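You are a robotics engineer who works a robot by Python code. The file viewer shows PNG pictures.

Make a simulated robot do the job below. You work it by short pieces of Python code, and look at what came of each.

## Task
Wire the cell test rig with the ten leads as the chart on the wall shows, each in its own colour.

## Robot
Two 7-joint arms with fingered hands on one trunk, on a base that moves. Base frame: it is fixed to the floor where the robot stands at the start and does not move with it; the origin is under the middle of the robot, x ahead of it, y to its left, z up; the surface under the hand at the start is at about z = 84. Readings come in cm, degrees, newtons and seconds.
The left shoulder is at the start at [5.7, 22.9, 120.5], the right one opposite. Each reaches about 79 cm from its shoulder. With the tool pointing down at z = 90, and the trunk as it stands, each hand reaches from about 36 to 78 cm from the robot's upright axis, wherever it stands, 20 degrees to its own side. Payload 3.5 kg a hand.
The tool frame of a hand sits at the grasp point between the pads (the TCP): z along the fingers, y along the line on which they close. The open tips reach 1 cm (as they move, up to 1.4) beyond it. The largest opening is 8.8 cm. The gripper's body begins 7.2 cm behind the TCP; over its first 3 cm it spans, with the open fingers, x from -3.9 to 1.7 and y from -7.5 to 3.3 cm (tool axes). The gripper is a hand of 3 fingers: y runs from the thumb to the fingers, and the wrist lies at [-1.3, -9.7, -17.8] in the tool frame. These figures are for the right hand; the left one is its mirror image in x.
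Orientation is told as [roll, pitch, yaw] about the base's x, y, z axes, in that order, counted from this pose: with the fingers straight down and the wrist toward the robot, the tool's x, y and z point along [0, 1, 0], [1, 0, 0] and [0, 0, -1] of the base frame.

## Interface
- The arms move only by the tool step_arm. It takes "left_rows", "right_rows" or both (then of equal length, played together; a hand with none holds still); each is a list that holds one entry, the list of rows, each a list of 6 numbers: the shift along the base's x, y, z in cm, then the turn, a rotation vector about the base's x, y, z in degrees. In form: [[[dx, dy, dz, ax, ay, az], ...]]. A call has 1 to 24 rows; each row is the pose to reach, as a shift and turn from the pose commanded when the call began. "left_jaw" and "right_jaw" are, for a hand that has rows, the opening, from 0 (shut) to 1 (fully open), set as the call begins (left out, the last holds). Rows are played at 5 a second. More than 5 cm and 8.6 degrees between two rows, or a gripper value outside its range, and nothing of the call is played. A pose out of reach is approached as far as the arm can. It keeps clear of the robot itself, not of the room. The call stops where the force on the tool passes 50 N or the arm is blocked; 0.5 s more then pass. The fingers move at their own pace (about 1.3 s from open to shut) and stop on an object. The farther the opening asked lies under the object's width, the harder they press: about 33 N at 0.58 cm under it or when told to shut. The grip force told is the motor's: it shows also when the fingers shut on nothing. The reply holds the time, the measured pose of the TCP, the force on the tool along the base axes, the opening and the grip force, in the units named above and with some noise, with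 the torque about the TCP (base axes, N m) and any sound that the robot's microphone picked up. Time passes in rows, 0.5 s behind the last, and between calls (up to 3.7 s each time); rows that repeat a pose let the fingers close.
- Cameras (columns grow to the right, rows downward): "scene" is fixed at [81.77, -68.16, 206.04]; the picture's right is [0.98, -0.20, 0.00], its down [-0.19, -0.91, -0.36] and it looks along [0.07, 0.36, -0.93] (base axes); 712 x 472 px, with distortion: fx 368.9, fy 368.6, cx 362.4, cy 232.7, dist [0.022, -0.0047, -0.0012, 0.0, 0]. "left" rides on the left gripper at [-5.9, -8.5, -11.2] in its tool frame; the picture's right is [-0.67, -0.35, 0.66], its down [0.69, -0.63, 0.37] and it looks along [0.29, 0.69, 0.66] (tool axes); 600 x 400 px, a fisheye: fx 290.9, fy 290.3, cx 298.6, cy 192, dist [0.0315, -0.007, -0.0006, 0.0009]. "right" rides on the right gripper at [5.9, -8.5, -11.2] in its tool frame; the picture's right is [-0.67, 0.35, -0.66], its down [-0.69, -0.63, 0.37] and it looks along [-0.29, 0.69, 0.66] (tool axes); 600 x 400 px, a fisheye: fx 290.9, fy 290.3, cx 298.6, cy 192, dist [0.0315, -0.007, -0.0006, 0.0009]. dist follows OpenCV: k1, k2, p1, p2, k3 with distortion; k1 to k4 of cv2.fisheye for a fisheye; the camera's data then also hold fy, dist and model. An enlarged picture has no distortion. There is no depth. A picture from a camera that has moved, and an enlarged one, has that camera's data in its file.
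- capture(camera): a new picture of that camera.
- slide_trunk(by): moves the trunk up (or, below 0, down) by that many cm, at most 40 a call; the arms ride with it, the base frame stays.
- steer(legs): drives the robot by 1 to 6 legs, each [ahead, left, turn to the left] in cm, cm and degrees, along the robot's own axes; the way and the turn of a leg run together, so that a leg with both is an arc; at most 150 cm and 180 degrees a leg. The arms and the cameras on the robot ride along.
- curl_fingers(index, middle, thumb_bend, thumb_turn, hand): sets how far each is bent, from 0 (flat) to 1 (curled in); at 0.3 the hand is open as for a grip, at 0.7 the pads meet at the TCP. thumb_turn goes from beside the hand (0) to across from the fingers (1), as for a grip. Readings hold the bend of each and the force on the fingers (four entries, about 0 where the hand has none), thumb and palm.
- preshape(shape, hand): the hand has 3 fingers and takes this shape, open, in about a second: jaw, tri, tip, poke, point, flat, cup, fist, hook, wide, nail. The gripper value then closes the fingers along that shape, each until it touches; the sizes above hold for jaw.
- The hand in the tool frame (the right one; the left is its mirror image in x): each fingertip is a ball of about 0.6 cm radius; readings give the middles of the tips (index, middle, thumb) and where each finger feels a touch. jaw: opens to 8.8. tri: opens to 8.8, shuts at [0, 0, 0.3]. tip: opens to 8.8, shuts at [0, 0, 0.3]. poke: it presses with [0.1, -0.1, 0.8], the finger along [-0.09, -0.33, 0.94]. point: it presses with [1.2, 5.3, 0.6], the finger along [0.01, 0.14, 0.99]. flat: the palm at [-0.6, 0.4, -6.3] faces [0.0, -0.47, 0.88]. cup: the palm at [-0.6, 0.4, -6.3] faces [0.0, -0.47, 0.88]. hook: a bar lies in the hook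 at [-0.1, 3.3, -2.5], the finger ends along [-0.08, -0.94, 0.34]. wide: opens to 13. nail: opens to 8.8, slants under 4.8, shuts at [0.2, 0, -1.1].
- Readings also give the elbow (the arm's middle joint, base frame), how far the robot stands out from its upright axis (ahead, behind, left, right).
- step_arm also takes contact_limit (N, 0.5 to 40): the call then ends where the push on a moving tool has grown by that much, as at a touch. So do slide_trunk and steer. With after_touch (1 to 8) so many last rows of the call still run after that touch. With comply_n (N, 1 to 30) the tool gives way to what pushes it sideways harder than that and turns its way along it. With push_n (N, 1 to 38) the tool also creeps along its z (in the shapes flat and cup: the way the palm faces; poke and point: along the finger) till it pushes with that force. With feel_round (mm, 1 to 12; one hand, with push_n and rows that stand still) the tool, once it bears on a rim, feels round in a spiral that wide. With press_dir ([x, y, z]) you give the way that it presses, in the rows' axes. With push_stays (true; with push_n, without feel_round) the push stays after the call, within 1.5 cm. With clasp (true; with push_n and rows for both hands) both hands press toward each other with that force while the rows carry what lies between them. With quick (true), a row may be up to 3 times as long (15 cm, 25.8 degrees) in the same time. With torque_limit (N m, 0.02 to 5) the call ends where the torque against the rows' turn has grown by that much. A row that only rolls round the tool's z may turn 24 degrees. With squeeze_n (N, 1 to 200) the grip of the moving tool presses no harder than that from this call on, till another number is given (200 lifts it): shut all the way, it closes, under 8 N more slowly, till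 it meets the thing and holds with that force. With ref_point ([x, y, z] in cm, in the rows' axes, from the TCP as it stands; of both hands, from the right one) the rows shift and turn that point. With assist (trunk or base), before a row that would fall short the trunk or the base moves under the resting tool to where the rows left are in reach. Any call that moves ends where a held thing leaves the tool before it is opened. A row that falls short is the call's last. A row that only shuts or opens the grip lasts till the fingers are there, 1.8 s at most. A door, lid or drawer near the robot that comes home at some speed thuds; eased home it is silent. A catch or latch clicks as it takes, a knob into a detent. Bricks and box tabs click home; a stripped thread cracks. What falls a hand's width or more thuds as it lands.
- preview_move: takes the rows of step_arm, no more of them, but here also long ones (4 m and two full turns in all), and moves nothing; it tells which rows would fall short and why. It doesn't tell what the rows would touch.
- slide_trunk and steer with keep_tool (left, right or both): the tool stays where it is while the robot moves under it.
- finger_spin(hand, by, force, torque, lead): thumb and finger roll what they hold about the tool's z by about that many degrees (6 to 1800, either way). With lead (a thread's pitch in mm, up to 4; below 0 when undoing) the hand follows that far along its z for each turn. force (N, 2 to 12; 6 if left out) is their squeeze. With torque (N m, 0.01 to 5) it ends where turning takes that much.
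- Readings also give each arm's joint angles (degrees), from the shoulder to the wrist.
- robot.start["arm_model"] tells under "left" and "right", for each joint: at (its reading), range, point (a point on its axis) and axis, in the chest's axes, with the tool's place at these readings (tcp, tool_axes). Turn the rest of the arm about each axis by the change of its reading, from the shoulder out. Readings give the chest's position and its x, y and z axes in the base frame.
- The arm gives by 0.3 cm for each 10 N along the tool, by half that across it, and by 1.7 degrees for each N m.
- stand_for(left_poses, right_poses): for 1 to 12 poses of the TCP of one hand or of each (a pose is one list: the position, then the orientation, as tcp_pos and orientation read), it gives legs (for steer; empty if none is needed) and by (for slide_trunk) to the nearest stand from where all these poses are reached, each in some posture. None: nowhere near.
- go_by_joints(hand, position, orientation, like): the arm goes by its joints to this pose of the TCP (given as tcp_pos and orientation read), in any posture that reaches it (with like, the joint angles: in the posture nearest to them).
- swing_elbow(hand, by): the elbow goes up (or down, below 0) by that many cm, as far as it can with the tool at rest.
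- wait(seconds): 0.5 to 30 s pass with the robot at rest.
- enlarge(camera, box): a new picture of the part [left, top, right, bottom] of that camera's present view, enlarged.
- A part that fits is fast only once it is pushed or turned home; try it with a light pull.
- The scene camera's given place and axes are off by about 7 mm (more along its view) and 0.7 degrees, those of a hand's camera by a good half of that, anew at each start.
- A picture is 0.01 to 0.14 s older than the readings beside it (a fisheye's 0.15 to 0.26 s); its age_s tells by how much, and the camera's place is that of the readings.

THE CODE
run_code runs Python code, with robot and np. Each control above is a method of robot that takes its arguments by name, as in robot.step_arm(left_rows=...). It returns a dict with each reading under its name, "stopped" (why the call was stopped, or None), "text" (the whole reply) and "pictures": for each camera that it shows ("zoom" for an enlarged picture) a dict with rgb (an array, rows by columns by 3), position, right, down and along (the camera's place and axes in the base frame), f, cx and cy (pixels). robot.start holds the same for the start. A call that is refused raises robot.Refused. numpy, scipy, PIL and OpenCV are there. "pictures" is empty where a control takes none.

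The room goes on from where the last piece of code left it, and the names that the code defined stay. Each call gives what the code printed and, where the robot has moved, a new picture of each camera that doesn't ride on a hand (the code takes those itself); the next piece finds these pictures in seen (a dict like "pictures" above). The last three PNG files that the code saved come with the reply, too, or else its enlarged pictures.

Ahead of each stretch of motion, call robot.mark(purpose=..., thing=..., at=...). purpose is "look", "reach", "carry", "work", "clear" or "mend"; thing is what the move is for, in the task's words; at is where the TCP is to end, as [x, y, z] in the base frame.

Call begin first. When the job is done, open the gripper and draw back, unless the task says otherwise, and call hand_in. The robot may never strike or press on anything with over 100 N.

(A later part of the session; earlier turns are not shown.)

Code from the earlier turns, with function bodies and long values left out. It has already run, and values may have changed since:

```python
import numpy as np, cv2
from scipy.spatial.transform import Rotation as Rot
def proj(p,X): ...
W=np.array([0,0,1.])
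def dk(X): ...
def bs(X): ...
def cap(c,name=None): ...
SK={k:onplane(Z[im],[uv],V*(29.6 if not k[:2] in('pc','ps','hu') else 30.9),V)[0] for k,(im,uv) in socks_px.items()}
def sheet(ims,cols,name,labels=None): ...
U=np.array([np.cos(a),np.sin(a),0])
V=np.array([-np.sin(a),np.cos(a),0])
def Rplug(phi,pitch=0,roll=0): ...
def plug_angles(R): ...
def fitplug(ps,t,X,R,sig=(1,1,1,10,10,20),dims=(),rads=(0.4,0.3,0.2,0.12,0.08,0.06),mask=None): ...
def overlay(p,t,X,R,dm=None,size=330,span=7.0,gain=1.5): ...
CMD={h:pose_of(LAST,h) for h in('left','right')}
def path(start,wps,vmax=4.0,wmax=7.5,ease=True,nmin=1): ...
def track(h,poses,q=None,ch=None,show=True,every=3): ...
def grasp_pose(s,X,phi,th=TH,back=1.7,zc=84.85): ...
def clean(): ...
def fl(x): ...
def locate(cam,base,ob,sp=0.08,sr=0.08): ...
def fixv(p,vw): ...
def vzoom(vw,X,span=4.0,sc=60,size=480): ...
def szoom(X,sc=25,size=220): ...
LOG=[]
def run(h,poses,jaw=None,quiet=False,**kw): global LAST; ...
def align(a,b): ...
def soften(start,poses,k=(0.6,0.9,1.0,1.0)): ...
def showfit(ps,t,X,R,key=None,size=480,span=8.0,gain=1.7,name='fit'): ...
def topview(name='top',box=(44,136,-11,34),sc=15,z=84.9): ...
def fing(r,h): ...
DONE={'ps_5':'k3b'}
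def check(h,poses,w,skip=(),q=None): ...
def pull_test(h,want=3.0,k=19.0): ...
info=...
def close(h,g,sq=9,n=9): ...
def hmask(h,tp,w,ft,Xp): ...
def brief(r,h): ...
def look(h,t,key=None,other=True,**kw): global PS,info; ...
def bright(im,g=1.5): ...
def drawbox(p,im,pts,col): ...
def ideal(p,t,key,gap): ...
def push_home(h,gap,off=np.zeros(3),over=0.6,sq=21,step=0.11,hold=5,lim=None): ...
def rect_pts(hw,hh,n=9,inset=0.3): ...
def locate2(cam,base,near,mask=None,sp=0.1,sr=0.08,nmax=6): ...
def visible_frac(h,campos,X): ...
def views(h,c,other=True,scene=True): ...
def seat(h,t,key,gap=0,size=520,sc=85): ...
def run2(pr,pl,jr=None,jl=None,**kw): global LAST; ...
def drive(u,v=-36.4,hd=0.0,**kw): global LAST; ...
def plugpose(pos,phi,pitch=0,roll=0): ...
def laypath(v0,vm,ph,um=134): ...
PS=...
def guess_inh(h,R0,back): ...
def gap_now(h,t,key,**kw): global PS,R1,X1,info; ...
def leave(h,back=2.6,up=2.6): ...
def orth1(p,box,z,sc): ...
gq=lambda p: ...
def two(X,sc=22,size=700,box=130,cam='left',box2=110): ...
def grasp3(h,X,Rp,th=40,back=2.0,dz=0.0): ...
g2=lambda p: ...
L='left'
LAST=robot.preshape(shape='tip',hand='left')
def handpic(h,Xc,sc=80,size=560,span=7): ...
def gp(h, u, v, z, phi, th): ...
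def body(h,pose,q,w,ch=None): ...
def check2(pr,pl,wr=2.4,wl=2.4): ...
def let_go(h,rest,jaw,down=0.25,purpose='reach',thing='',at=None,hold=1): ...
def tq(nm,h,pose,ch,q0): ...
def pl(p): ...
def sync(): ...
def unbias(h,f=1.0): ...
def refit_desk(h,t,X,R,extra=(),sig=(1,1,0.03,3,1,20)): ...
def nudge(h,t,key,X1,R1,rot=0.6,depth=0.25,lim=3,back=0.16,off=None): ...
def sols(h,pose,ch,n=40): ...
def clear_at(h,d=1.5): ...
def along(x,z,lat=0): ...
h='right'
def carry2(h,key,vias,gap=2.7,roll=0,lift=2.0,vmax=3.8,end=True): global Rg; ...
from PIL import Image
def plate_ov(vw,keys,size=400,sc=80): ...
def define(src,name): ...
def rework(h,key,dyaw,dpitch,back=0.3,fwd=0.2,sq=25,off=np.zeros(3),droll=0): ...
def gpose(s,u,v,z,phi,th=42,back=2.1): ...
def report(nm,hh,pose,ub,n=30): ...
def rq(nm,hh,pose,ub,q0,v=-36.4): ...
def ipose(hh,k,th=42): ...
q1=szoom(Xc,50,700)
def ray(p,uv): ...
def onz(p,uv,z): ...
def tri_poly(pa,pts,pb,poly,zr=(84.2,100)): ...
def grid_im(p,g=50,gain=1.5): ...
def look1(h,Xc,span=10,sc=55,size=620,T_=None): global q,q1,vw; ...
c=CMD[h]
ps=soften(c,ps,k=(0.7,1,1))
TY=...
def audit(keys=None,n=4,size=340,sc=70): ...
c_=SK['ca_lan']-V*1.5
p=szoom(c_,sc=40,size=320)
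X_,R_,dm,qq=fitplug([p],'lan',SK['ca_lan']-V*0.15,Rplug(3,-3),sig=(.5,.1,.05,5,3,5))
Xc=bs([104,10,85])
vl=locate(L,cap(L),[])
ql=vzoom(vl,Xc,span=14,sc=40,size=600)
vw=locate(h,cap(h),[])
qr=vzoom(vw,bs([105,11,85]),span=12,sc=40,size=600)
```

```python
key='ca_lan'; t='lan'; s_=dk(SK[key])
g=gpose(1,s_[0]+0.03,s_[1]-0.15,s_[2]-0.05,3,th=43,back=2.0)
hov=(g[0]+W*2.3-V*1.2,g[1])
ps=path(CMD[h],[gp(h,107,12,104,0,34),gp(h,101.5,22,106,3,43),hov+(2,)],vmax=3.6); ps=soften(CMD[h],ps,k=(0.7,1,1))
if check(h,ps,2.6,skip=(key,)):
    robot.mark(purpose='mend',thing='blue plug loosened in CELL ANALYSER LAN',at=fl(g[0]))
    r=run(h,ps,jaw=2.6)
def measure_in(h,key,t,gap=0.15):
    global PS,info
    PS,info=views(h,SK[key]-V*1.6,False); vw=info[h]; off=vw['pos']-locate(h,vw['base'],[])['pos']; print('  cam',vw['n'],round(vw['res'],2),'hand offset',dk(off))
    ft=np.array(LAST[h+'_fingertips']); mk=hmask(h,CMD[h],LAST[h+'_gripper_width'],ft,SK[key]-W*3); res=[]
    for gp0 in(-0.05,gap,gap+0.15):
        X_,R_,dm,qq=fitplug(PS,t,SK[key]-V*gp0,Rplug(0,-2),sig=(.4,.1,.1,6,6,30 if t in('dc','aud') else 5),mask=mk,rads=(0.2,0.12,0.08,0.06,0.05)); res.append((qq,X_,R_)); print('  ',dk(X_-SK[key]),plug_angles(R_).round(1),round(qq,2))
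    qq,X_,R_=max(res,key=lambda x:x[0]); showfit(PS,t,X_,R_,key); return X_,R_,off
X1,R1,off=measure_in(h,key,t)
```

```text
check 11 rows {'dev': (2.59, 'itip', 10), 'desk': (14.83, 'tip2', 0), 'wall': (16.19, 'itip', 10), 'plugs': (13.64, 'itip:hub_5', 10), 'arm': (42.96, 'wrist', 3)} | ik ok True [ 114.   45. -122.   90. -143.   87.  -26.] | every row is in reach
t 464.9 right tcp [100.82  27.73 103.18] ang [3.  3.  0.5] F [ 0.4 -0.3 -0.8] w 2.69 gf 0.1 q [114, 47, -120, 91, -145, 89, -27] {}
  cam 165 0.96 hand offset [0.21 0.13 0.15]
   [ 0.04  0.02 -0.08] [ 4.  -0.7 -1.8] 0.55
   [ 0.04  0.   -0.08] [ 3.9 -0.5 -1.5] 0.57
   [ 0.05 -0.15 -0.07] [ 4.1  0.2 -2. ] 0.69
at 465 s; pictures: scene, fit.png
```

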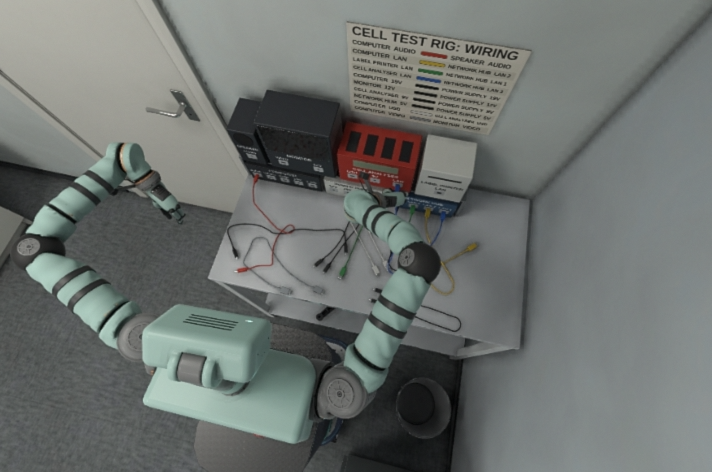

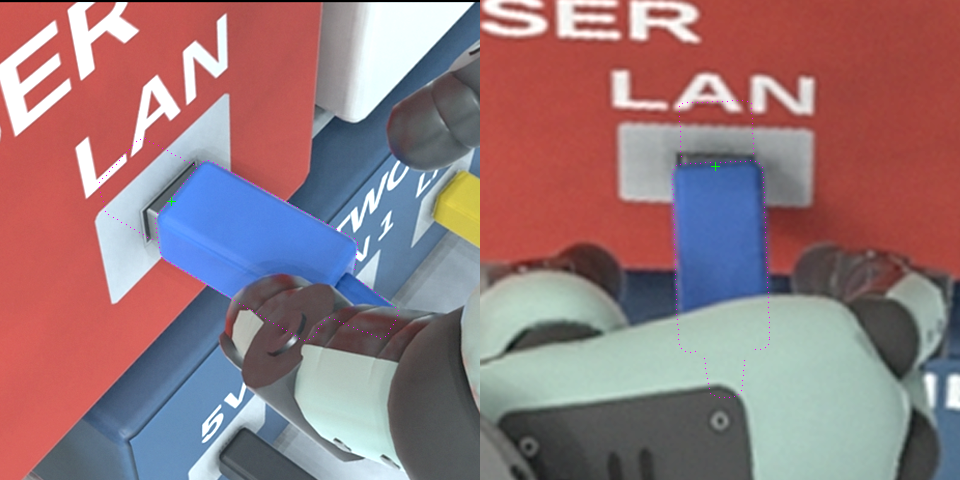

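```python
g=grasp3(h,X1-off,Rplug(4,0),th=43,back=2.0,dz=0.0)
ps=path(CMD[h],[(g[0]+W*0.8-V*0.1,g[1])],vmax=1.2,ease=False)+[(g[0]+W*0.25,g[1]),g]
r=run(h,ps,jaw=2.4); r=close(h,g,sq=12,n=6)
c=CMD[h]; piv=SK[key]+V*0.5-off; rv=Rot.from_matrix(Rplug(-4,0.5)@Rplug(0).T).as_rotvec()
def P(f,dv):
    Rf=Rot.from_rotvec(f*rv).as_matrix(); return (piv+Rf@(c[0]-piv)+V*dv+W*0.05*f,Rf@c[1])
ps=[P(0.3,0.02),P(0.6,0.04),P(0.9,0.07),P(1,0.12)]+[P(1,x) for x in np.arange(0.22,0.93,0.1)]+[P(1,0.92)]*2
robot.mark(purpose='mend',thing='blue plug home in CELL ANALYSER LAN',at=fl(ps[-1][0]))
r=run(h,ps,jaw=0,squeeze_n=22); fing(r,h); print(dk(r[h+'_mean force']))
if not r['stopped']: CMD[h]=ps[-1]
seat(h,t,key)
```

```text
t 465.9 right tcp [100.64  28.92 100.77] ang [3.9 3.3 0.4] F [-0.6  0.1 -0.7] w 2.64 gf 0.0 q [110, 44, -120, 88, -147, 87, -26] {}
t 468.1 right tcp [100.57  29.   100.69] ang [3.9 3.3 0.4] F [-0.2 -0.3 -0.1] w 1.24 gf 11.7 q [110, 44, -120, 88, -147, 87, -25] {}
   tips [[-0.04, 1.34, 0.3], [-0.65, -0.32, -4.63], [-0.05, -0.91, 0.13]] ff [10.6, 0.0, 0.1, 0.1, 10.1, 0.1] touch [[0.0, 0.97, 0.26], None, [-0.08, -0.5, 0.15]] bend [0.63, 0.98, 0.67, 1.0]
t 471.0 right tcp [100.56  29.3  100.79] ang [0.1 3.5 0.4] F [  0.5 -13.1   0.9] w 1.05 gf 22.2 q [109, 41, -119, 83, -145, 89, -26] {}
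   tips [[-0.04, 1.34, 0.3], [-0.77, -0.12, -4.89], [-0.15, -0.75, 0.11]] ff [21.5, 0.0, 0.0, 0.1, 21.9, 0.0] touch [[0.02, 1.06, 0.27], None, [-0.09, -0.43, 0.18]] bend [0.62, 1.0, 0.68, 1.0]
[  0.59 -13.31   1.02]
  cam 133 0.94 [-0.03 -0.29  0.23  0.07 -0.07  0.1 ]
at 471 s; pictures: scene, fit.png
```

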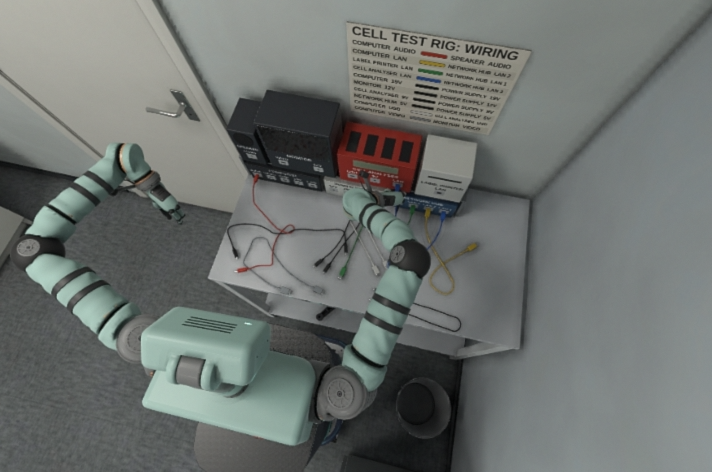

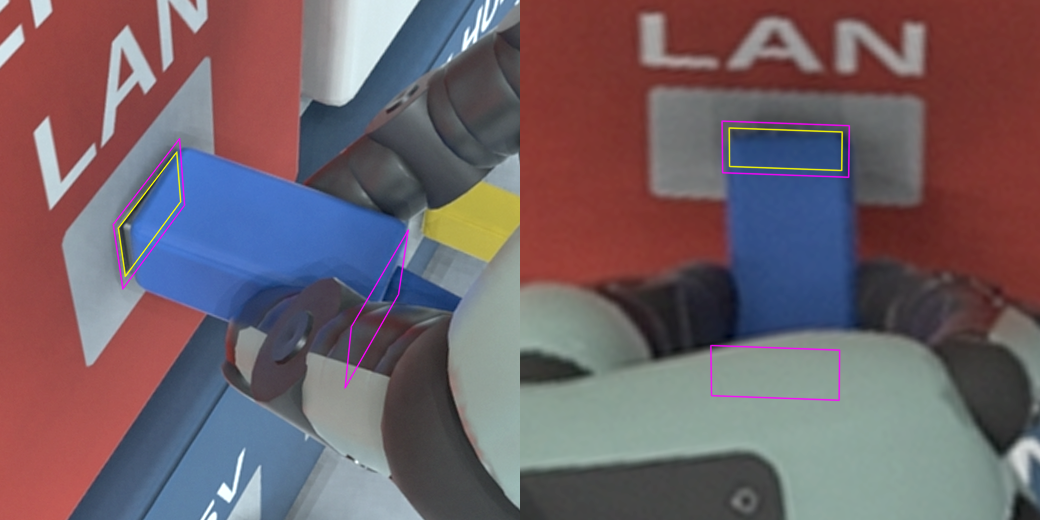

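```python
r=rework(h,key,-3,0.5,back=0.3,fwd=0.25,sq=26,off=-U*0.12)
seat(h,t,key)
```

```text
shift [-0.23  0.26 -0.02]
t 473.7 right tcp [100.21  29.42 100.67] ang [-3.5  4.1  0.5] F [  0.2 -15.7   2.1] w 1.05 gf 26.4 q [109, 39, -119, 80, -143, 92, -26] {}
  !! stopped/off None 0.72 0.7
   tips [[-0.04, 1.34, 0.3], [-0.77, -0.12, -4.89], [-0.12, -0.68, 0.06]] ff [27.1, 0.1, 0.0, 0.0, 26.1, 0.0] touch [[0.02, 1.25, 0.25], None, [-0.29, -0.28, 0.08]] bend [0.62, 1.0, 0.68, 1.0]
   mean [  1.37 -16.98   3.03]
  cam 131 0.94 [-0.01 -0.32  0.14  0.08 -0.01 -0.01]
at 474 s; pictures: scene, fit.png
```

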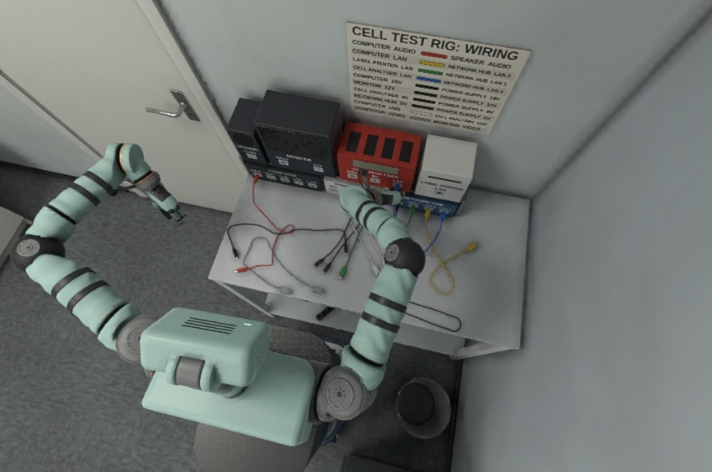

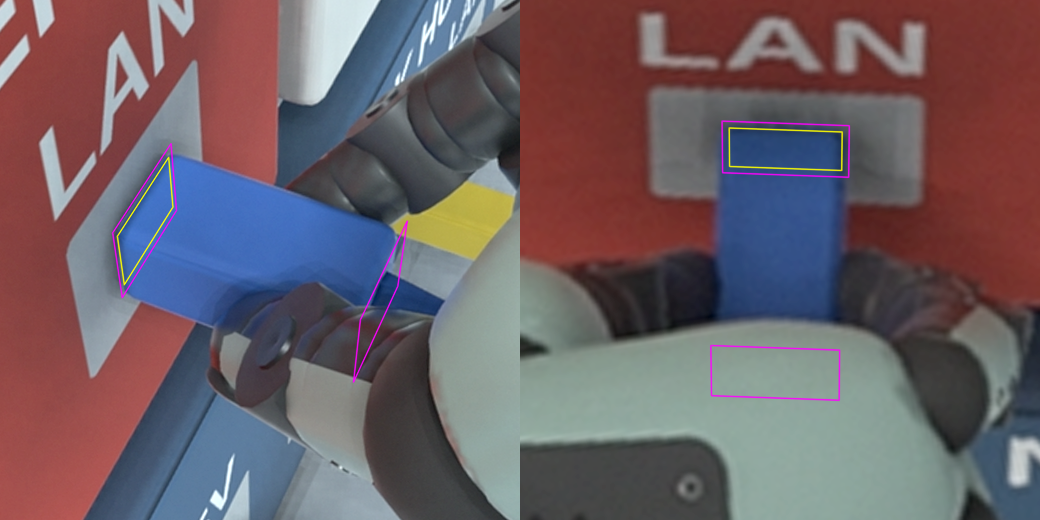

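```python
r=pull_test(h,want=2.5,k=19)
seat(h,t,key)
```

```text
t 475.0 right tcp [100.23  29.18 100.7 ] ang [-2.9  4.2  0.3] F [1.2 2.4 1.6] w 1.02 gf 26.0 q [110, 40, -120, 83, -144, 92, -25] {}
   pull 1.03 [0.98 2.46 1.19]
  cam 137 0.93 [ 0.07 -0.33  0.33  0.1  -0.08  0.03]
at 475 s; pictures: scene, fit.png
```

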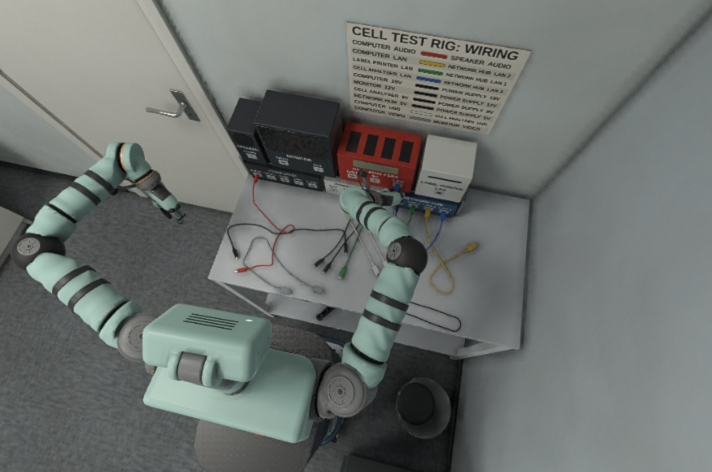

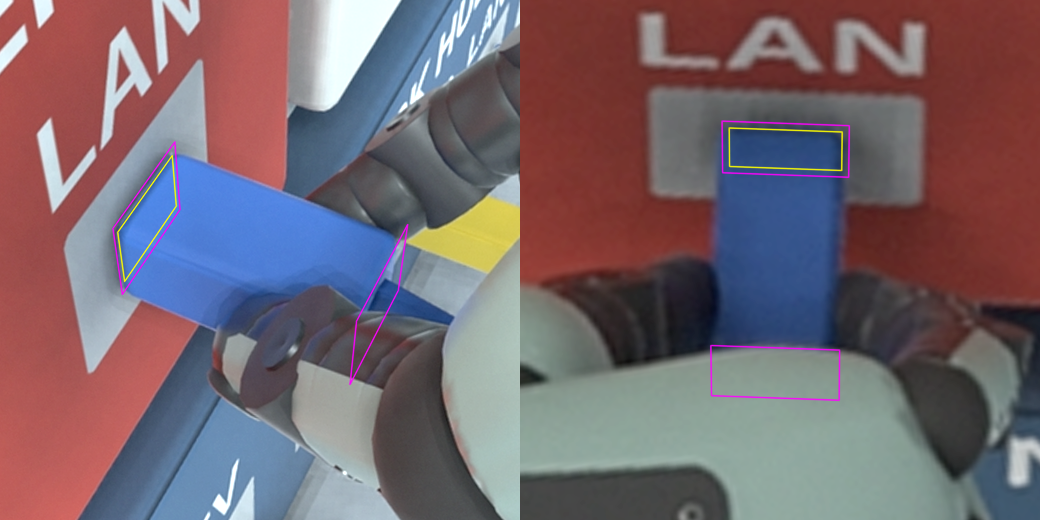

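```python
lv=leave(h,back=1.6,up=2.2)
key='ps_5'; t='dc'; s_=dk(SK[key]); off0=bs([0.22,0.15,0.15])
g=gpose(1,s_[0]+0.03,s_[1]-0.15,s_[2],2,th=43,back=2.0); g=(g[0]-off0,g[1]); hov=(g[0]+W*2.2-V*1.0,g[1])
ps=lv+path(lv[-1],[gp(h,94,25.5,103,0,43),gp(h,89.5,26.3,96,2,43),hov+(2,)],vmax=3.4,ease=False); ps=soften(CMD[h],ps,k=(0.7,1,1))
if check(h,ps,2.7,skip=(key,'ca_lan')):
    robot.mark(purpose='mend',thing='black plug loosened in POWER SUPPLY 5V',at=fl(g[0]))
    r=run(h,ps,jaw=2.7)
    X1,R1,off=measure_in(h,key,t); audit(['ca_lan','hub_5','hub_1','hub_3'])
```

```text
check 14 rows {'dev': (1.4, 'ttip', 0), 'desk': (6.14, 'tip2', 12), 'wall': (15.0, 'ttip', 0), 'plugs': (9.26, 'idip:hub_5', 12), 'arm': (32.71, 'wrist', 9)} | ik ok True [ 104.   16. -126.   67. -136.   86.  -16.] | every row is in reach
t 479.0 right tcp [88.6  27.75 90.37] ang [2.1 3.  0.3] F [-0.3  0.1  0.2] w 2.85 gf 0.0 q [100, 19, -119, 69, -146, 92, -20] {}
  cam 167 0.94 hand offset [ 0.21  0.13 -0.01]
   [ 0.01 -0.25  0.01] [0.9 0.1 5.4] 0.73
   [ 0.01 -0.25  0.01] [0.9 0.1 5.4] 0.73
   [ 0.01 -0.25  0.01] [0.9 0.1 5.4] 0.73
at 479 s; pictures: scene, fit.png, audit.png
```

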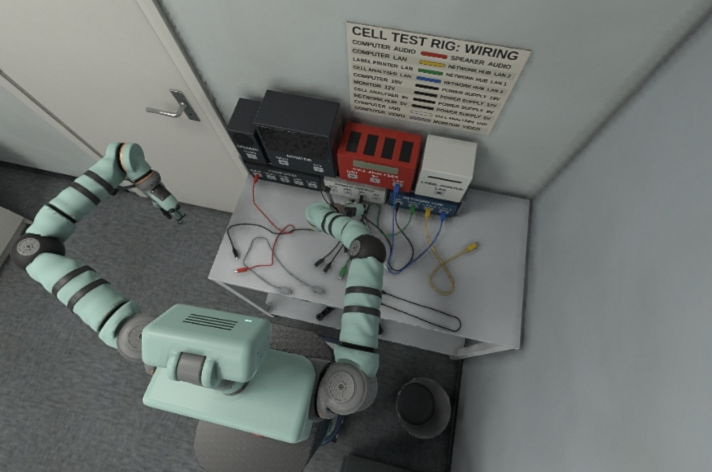

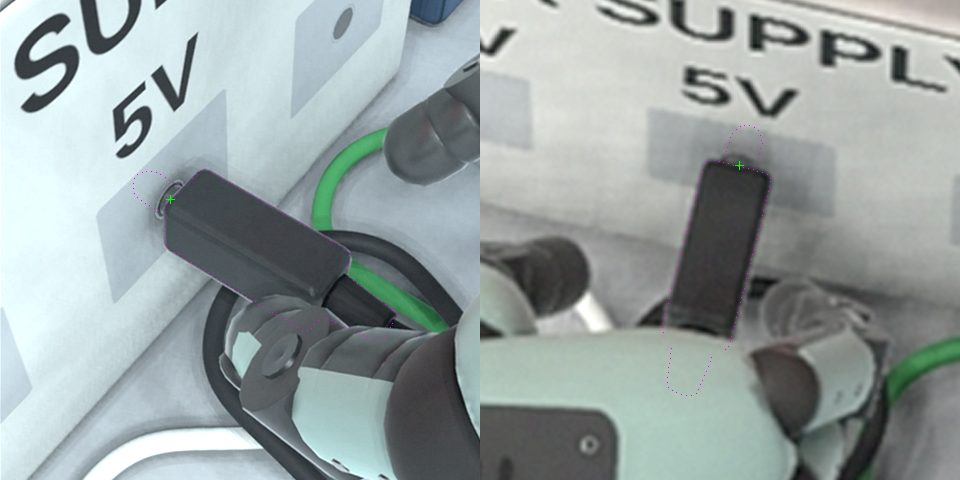

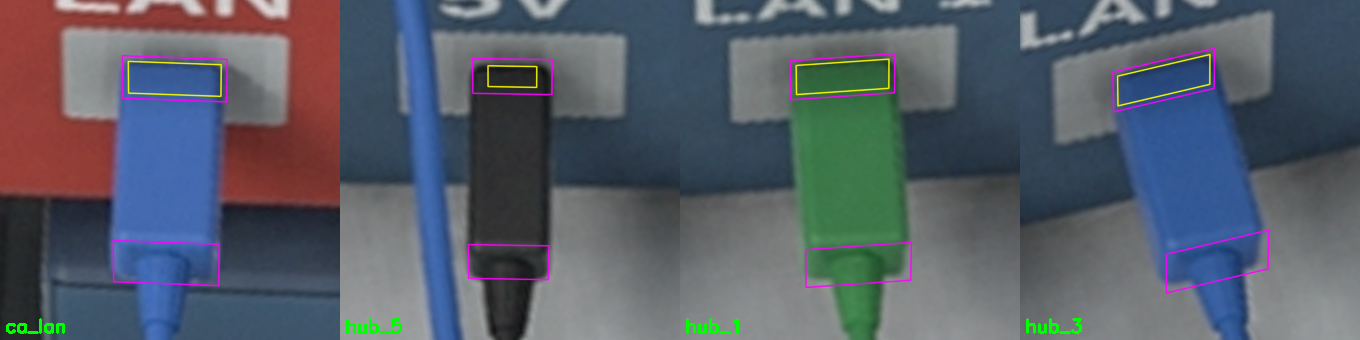

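```python
g=grasp3(h,X1-off,Rplug(1,0,3),th=43,back=2.0,dz=0.0)
ps=path(CMD[h],[(g[0]+W*0.8-V*0.1,g[1])],vmax=1.2,ease=False)+[(g[0]+W*0.25,g[1]),g]
r=run(h,ps,jaw=2.0); unbias(h,0.0); r=close(h,g,sq=11,n=6)
r=push_home(h,0.25,over=0.62,sq=20,hold=2)
seat(h,t,key)
```

```text
t 480.1 right tcp [88.44 28.77 88.2 ] ang [0.8 2.9 3.4] F [ 0.5 -0.5 -0.1] w 1.86 gf 0.1 q [96, 17, -117, 62, -145, 88, -19] {}
t 482.3 right tcp [88.41 29.01 88.2 ] ang [0.7 2.9 3.4] F [ 2.8 -0.3  0. ] w 0.61 gf 10.8 q [96, 17, -117, 62, -145, 89, -19] {}
   tips [[0.1, 1.06, 0.45], [-0.66, -0.28, -4.79], [0.11, -0.95, 0.2]] ff [11.7, 0.0, 0.0, 0.0, 9.0, 0.0] touch [[0.09, 0.63, 0.39], None, [0.0, -0.52, 0.22]] bend [0.65, 1.0, 0.67, 1.0]
t 484.8 right tcp [88.54 29.42 88.26] ang [0.7 2.9 3.4] F [  2.8 -12.3   1.7] w 0.51 gf 19.7 q [96, 17, -117, 59, -144, 88, -21] {}
   tips [[-0.02, 1.01, 0.42], [-0.67, -0.22, -4.91], [-0.19, -0.87, 0.17]] ff [22.8, 0.1, 0.0, 0.1, 19.7, 0.1] touch [[0.01, 0.82, 0.41], None, [-0.13, -0.43, 0.19]] bend [0.65, 1.0, 0.68, 1.0]
   mean [  2.33 -12.51   1.29]
  cam 159 0.91 [-0.08 -0.22  0.18  0.08 -0.12 -0.07]
at 485 s; pictures: scene, fit.png
```

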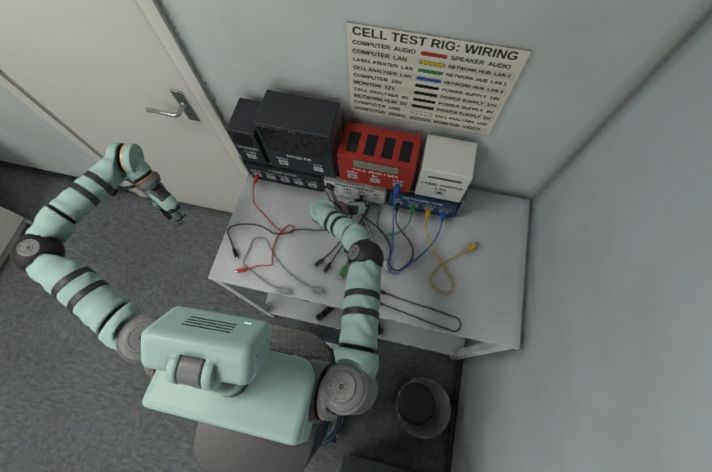

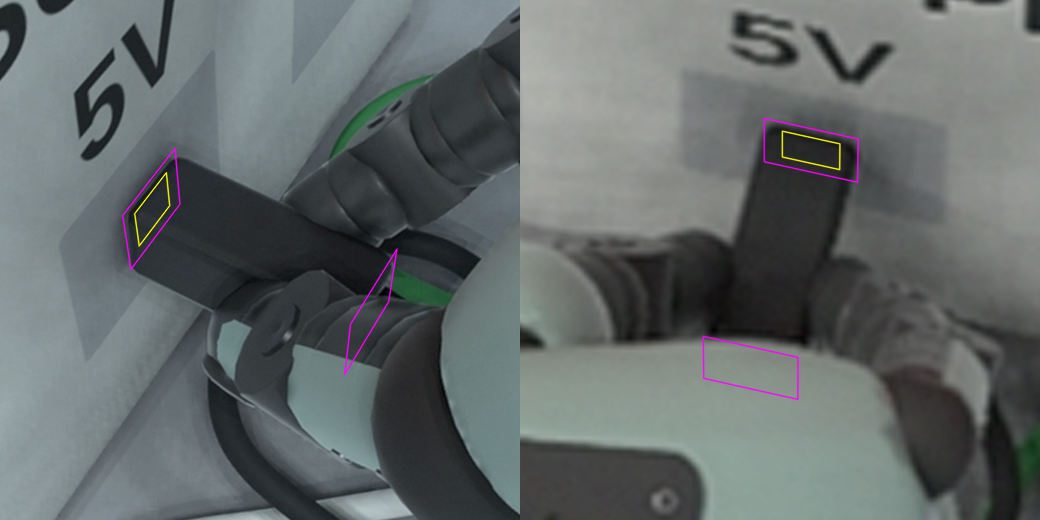

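```python
r=pull_test(h,want=2.0,k=19)
seat(h,t,key)
T=topview()
```

```text
t 486.1 right tcp [88.65 29.13 88.3 ] ang [0.9 3.  3.4] F [-0.3  1.8  0.3] w 0.54 gf 19.9 q [96, 18, -117, 62, -145, 88, -19] {}
   pull 0.76 [-0.26  1.07  0.03]
  cam 173 0.99 [-0.09 -0.09  0.05  0.05 -0.05 -0.04]
at 486 s; pictures: scene, fit.png, top.png
```

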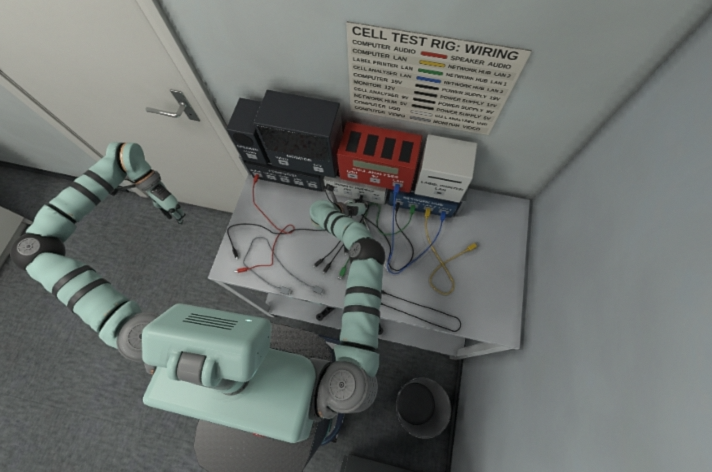

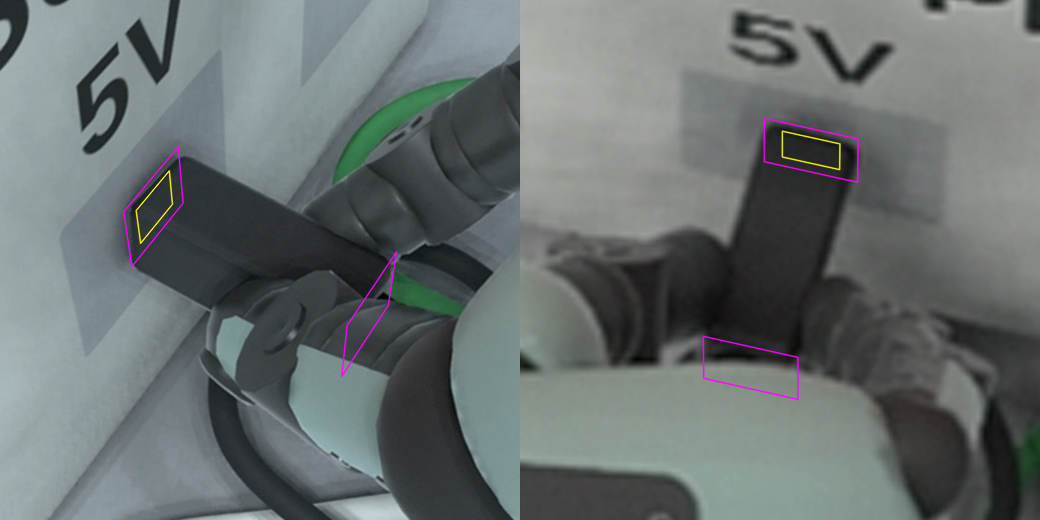

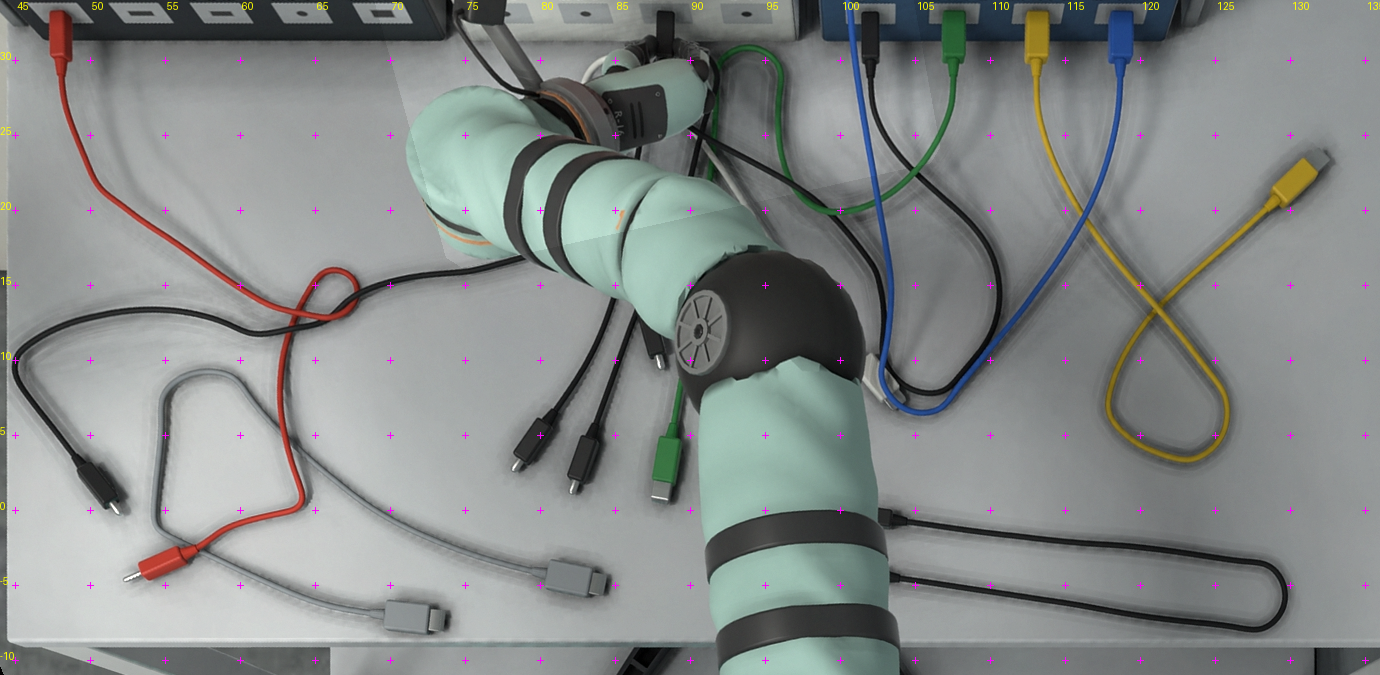

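```python
lv=leave(h); t='dc'; key='ps_19'
X0=bs([87.8,10.3,84.9]); R0=Rplug(195)
g=grasp_pose(1,X0,195,th=28,back=2.0,zc=84.95); hov=(g[0]+W*3.2-V*0.3,g[1])
ps=lv+path(lv[-1],[gp(h,87,16,97,-35,38),gp(h,87,8,97,-85,30),gp(h,87,8,94,-135,27),hov],ease=False); ps=soften(CMD[h],ps,k=(0.7,1,1))
tr=track(h,ps,every=4); print(check(h,ps,2.2,skip=('ps_5',)))
```

```text
0 True [  97.   17. -120.   61. -142.   86.  -19.] elb [ 97.   0. 118.] wr [ 80.  16. 101.]
4 True [ 108.   21. -125.   78. -137.   88.  -11.] elb [ 97.  -0. 124.] wr [ 80.  12. 105.]
8 True [ 115.   13. -123.   74. -118.  113.  -13.] elb [ 92.  -2. 127.] wr [ 73.  11. 110.]
12 True [ 114.   12. -120.   67. -105.  128.   -6.] elb [ 92.  -1. 126.] wr [ 72.  13. 111.]
16 True [ 109.   18. -116.   62.  -93.  133.    8.] elb [ 95.  -0. 125.] wr [ 76.  17. 112.]
20 True [ 101.   24. -108.   56.  -84.  129.   30.] elb [ 99.   0. 122.] wr [ 82.  21. 111.]
24 True [ 90.  32. -96.  58. -75. 113.  61.] elb [105.  -0. 118.] wr [ 89.  22. 108.]
28 True [ 82.  30. -90.  45. -72. 104.  73.] elb [105.  -1. 113.] wr [ 94.  24. 103.]
29 True [ 82.  30. -90.  45. -73. 104.  73.] elb [105.  -1. 113.] wr [ 94.  24. 103.]
  check 30 rows {'dev': (1.56, 'itip', 0), 'desk': (4.14, 'mpip', 1), 'wall': (15.16, 'itip', 0), 'plugs': (1.87, 'wrist:ca_lan', 28), 'arm': (24.3, 'wrist', 10)} | ik ok True [ 82.  30. -90.  45. -73. 104.  73.] | every row is in reach
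True
at 486 s; pictures: scene
```

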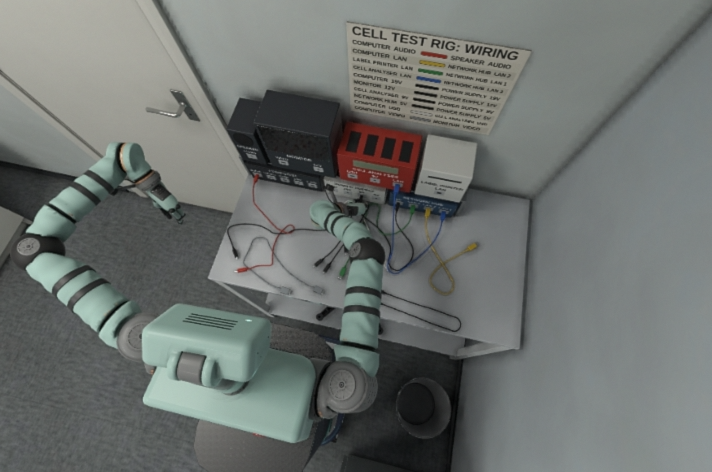

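```python
g=grasp_pose(1,X0,195,th=24,back=2.0,zc=84.95); hov=(g[0]+W*3.2-V*0.3,g[1])
ps=lv+path(lv[-1],[gp(h,87,16,96,-35,37),gp(h,87,9,95,-85,28),gp(h,87,9,92.5,-135,24),hov],ease=False); ps=soften(CMD[h],ps,k=(0.7,1,1))
if check(h,ps,2.2,skip=('ps_5',)):
    robot.mark(purpose='reach',thing='black lead for 19V, first plug',at=fl(g[0]))
    r=run(h,ps,jaw=2.2)
    look1(h,X0-R0[:,0]*1.5,span=8,sc=70,size=600); audit(['ps_5','hub_5','ca_lan'])
```

```text
check 30 rows {'dev': (1.56, 'itip', 0), 'desk': (4.14, 'mpip', 1), 'wall': (15.16, 'itip', 0), 'plugs': (2.37, 'wrist:ca_lan', 28), 'arm': (24.61, 'wrist', 9)} | ik ok True [ 81.  34. -87.  53. -73.  98.  77.] | every row is in reach
t 490.4 right tcp [86.78  9.78 95.6 ] ang [-70.5  -9.4   1.2] F [-0.4  0.1  0. ] w 2.4 gf 0.1 q [105, 16, -108, 63, -113, 139, -2] {}
t 493.6 right tcp [87.29 12.15 88.17] ang [-164.8  -15.7    0.6] F [-0.1  0.3  0.2] w 2.4 gf 0.0 q [71, 31, -63, 53, -101, 110, 79] {}
at 494 s; pictures: scene, fit.png, audit.png
```

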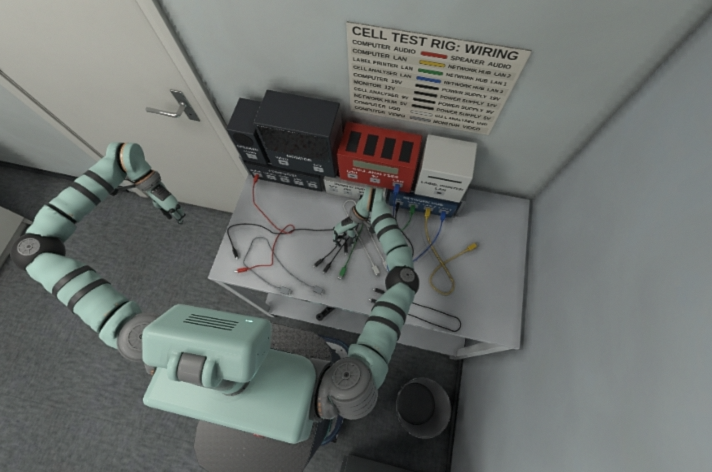

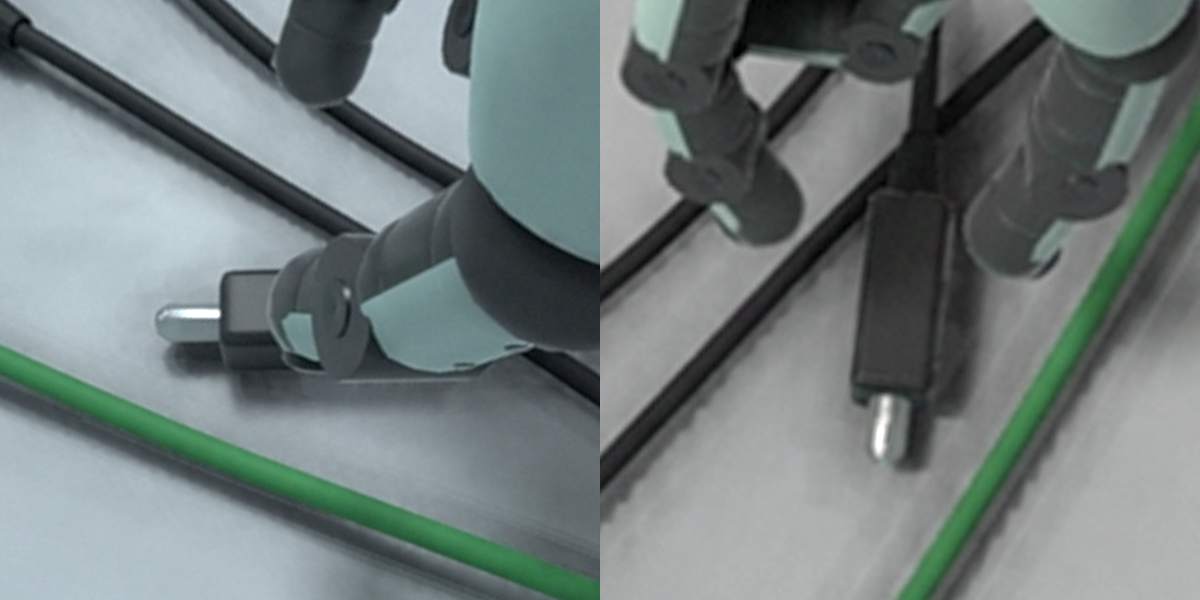

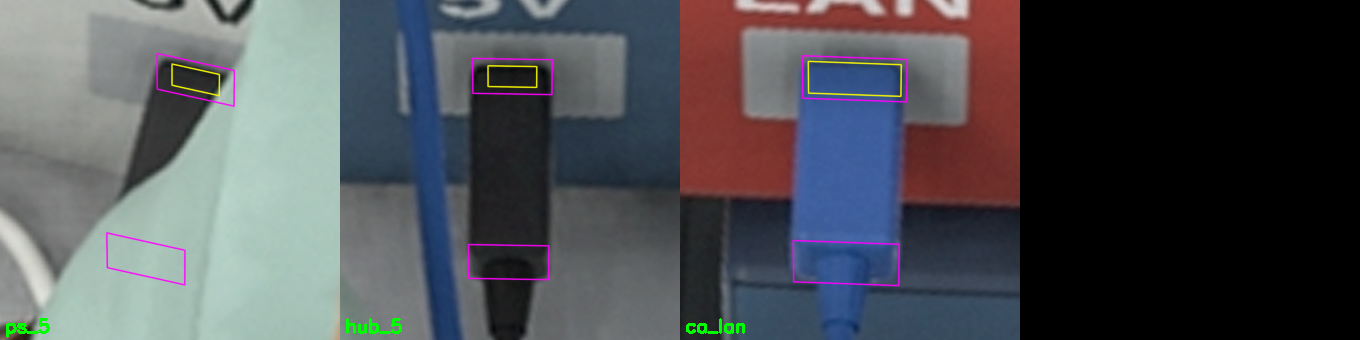

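```python
ft=np.array(LAST[h+'_fingertips']); mk=hmask(h,CMD[h],LAST[h+'_gripper_width'],ft,X0-W*3)
p1=szoom(X0-R0[:,0]*1.2); best=None
for rl in(-10,0,10):
    X_,R_,dm,qq=fitplug([p1],t,bs([87.8,10.3,84.78]),Rplug(195,-4,rl),sig=(1,1,0.03,15,2,20),mask=mk); print(dk(X_),plug_angles(R_).round(1),round(qq,2))
    if best is None or qq>best[0]: best=(qq,X_,R_)
_,X0,R0=best
qh=vzoom(vw,X0-R0[:,0],span=7,sc=60,size=480)
Xh,Rh,dm,qq=fitplug([qh],t,X0-bs([0.2,0.1,0.0]),R0,sig=(1,1,0.03,10,2,4),mask=mk); print('hand view',dk(Xh-X0),plug_angles(Rh).round(1),qq)
for uv in[(250,210),(200,262),(150,316),(100,370),(0,475)]: print(((onz(q1,uv,84.45)-X0)@R0).round(2))
sheet([overlay(p1,t,X0,R0,size=480),overlay(qh,t,Xh,Rh,size=480)],2,'fit'); clean()
```

```text
[87.82 10.34 84.78] [-163.7   -3.9   -2.1] 0.75
[87.82 10.33 84.78] [-163.7   -3.8   -1.3] 0.75
[87.82 10.33 84.79] [-163.7   -3.6   -1.1] 0.76
hand view [-0.26  0.31  0.02] [-162.1   -4.3   -3.2] 0.22727272727272727
[-2.9  -0.84 -0.54]
[-2.05 -1.48 -0.5 ]
[-1.17 -2.12 -0.45]
[-0.29 -2.75 -0.41]
[ 1.41 -4.01 -0.33]
at 494 s; pictures: fit.png
```

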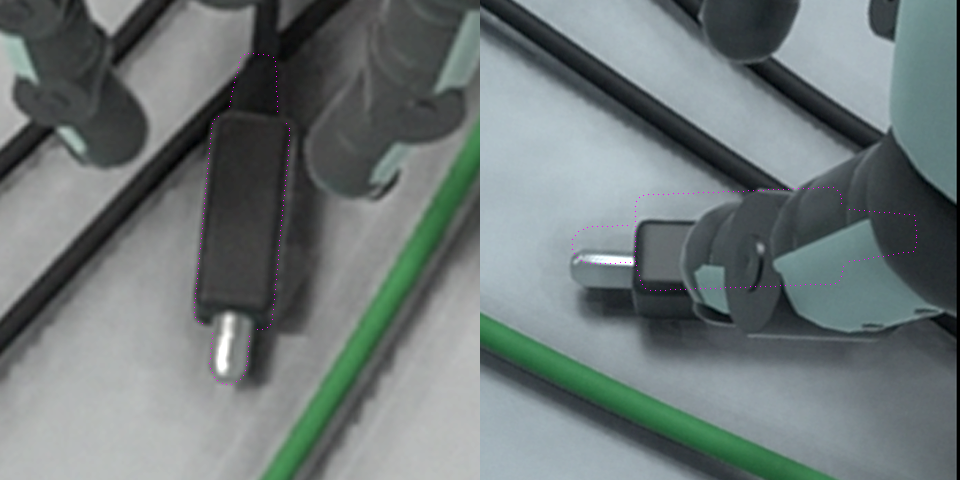

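```python
phi0=196.3
Xc_=X0+R0[:,1]*0.06
g1_=grasp_pose(1,Xc_,phi0,th=24,back=0.7,zc=84.98); g=grasp_pose(1,Xc_,phi0,th=24,back=1.9,zc=84.98)
unbias(h,0.7)
ps=path(CMD[h],[(g1_[0]+W*1.3,g1_[1]),(g1_[0]+W*0.2,g1_[1],1.5)],vmax=1.4,ease=False)+[(g1_[0]*0.75+g[0]*0.25,g[1]),(g1_[0]*0.35+g[0]*0.65,g[1]),g,g]
print(check(h,ps,1.95))
r=run(h,ps,jaw=1.95)
look1(h,X0-R0[:,0]*1.5,span=8,sc=70,size=600)
```

```text
check 7 rows {'dev': (3.51, 'wrist', 6), 'desk': (1.1, 'tip2', 6), 'wall': (17.11, 'wrist', 6), 'plugs': (1.74, 'wrist:ca_lan', 5), 'arm': (44.83, 'palm1', 0)} | ik ok True [ 74.  28. -74.  44. -91. 106.  71.] | every row is in reach
True
t 495.3 right tcp [87.25 12.2  85.26] ang [-163.6  -15.6    0.7] F [ 0.2 -0.2 -1. ] w 1.91 gf 0.1 q [70, 28, -65, 47, -101, 109, 74] {}
at 495 s; pictures: scene, fit.png
```

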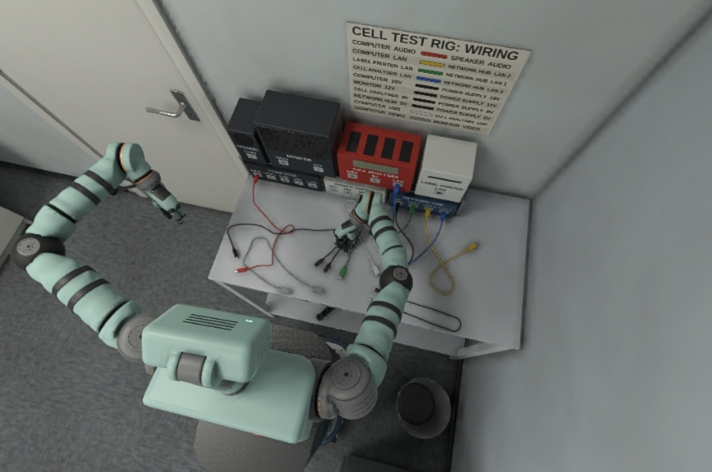

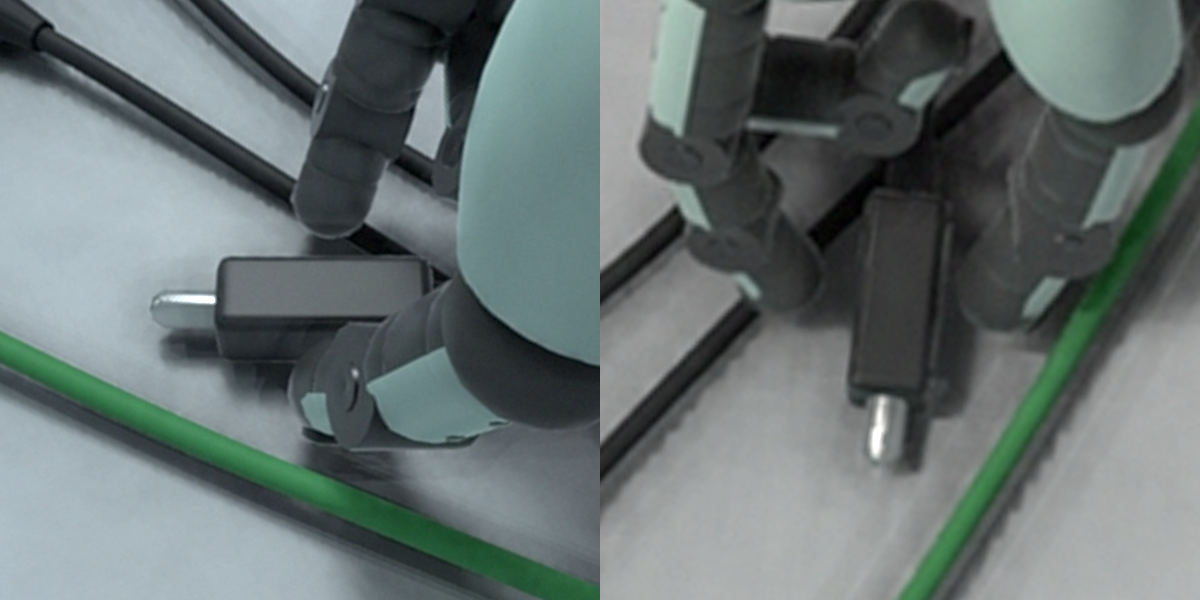

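```python
g=(g[0]-R0[:,0]*0.22,g[1])
r=run(h,[g],quiet=True); r=close(h,g,sq=7,n=6)
ft=np.array(r[h+'_fingertips']); print('tipdist',np.linalg.norm(ft[0]-ft[2]))
look1(h,X0-R0[:,0]*1.5,span=8,sc=70,size=600)
```

```text
t 497.9 right tcp [87.08 12.32 85.27] ang [-163.6  -15.6    0.7] F [ 0.3 -0.6  0.6] w 0.99 gf 6.5 q [71, 27, -65, 45, -101, 110, 73] {}
   tips [[0.07, 0.92, 0.37], [-0.73, -0.19, -4.78], [0.0, -0.99, 0.17]] ff [6.0, 0.0, 0.0, 0.0, 6.0, 0.0] touch [[0.16, 0.59, 0.25], None, [-0.06, -0.64, 0.18]] bend [0.67, 1.0, 0.66, 1.0]
tipdist 1.92171798139061
at 498 s; pictures: scene, fit.png
```

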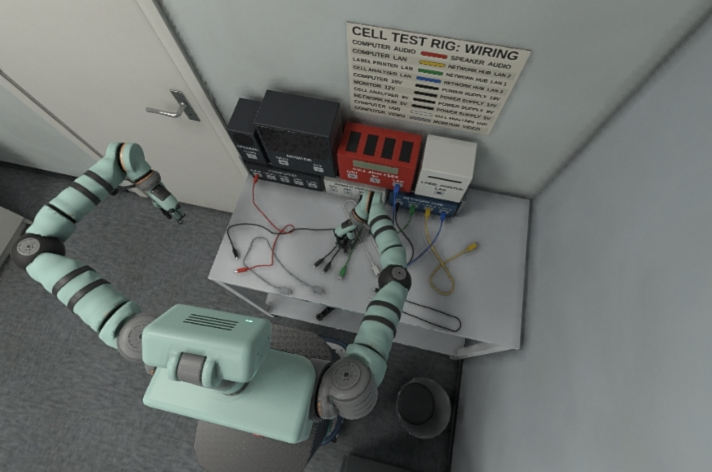

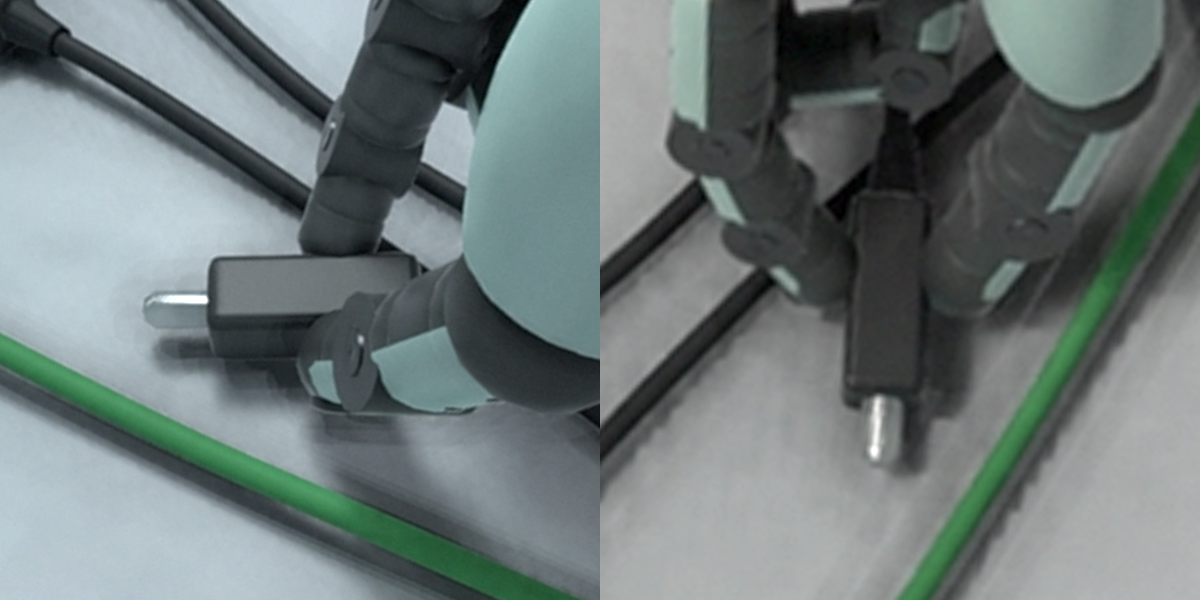

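```python
INH=guess_inh(h,Rplug(196.3,-2),1.9)
vias=[((87,9,90),215,0),((85,10,91),260,0),((82,15,90),305,0),((80.5,20,87),335,0)]
ps=carry2(h,key,vias,end=False)
if check(h,ps,1.0):
    robot.mark(purpose='carry',thing='black lead to POWER SUPPLY 19V',at=fl(SK[key]-V*2))
    r=run(h,ps); fing(r,h)
    a=cap(h); Image.fromarray(a['rgb']).resize((1050,700)).save('hand.png')
    X1,R1=look(h,t,None,other=False)
```

```text
check 26 rows {'dev': (2.88, 'wrist', 7), 'desk': (1.11, 'tip2', 0), 'wall': (16.48, 'wrist', 7), 'plugs': (1.69, 'wrist:ca_lan', 0), 'arm': (21.6, 'wrist', 20)} | ik ok True [  98.   -6. -119.   34. -121.  118.  -38.] | every row is in reach
t 501.7 right tcp [82.76 10.13 91.2 ] ang [-98.3 -13.7   0.6] F [ 0.   0.7 -0.4] w 0.69 gf 7.2 q [94, 6, -103, 32, -110, 145, 2] {}
t 505.2 right tcp [79.56 17.94 87.27] ang [-25.1 -14.    0.4] F [-1.3  0.2  0.2] w 0.74 gf 7.1 q [94, -4, -108, 37, -137, 124, -39] {}
   tips [[0.1, 0.94, 0.38], [-0.71, -0.16, -5.0], [0.01, -1.15, 0.23]] ff [5.7, 0.1, 0.1, 0.0, 5.8, 0.0] touch [[0.11, 0.62, 0.27], None, [-0.01, -0.6, 0.3]] bend [0.66, 1.0, 0.66, 1.0]
  cams {'right': (168, 0.9, np.float64(0.24))}
  cand 0.76 [80.25 19.73 86.82] [-22.3  -2.3   0.7] q 0.66 pinch [-1.52  0.04  0.15] 
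  cand 0.71 [80.25 19.72 86.81] [-22.6  -2.9   1.2] q 0.67 pinch [-1.52  0.03  0.14] 
  cand 0.61 [80.32 19.71 87.  ] [-24.2   1.2  -0.7] q 0.51 pinch [-1.52  0.05  0.06]
at 505 s; pictures: scene, hand.png, fit.png
```

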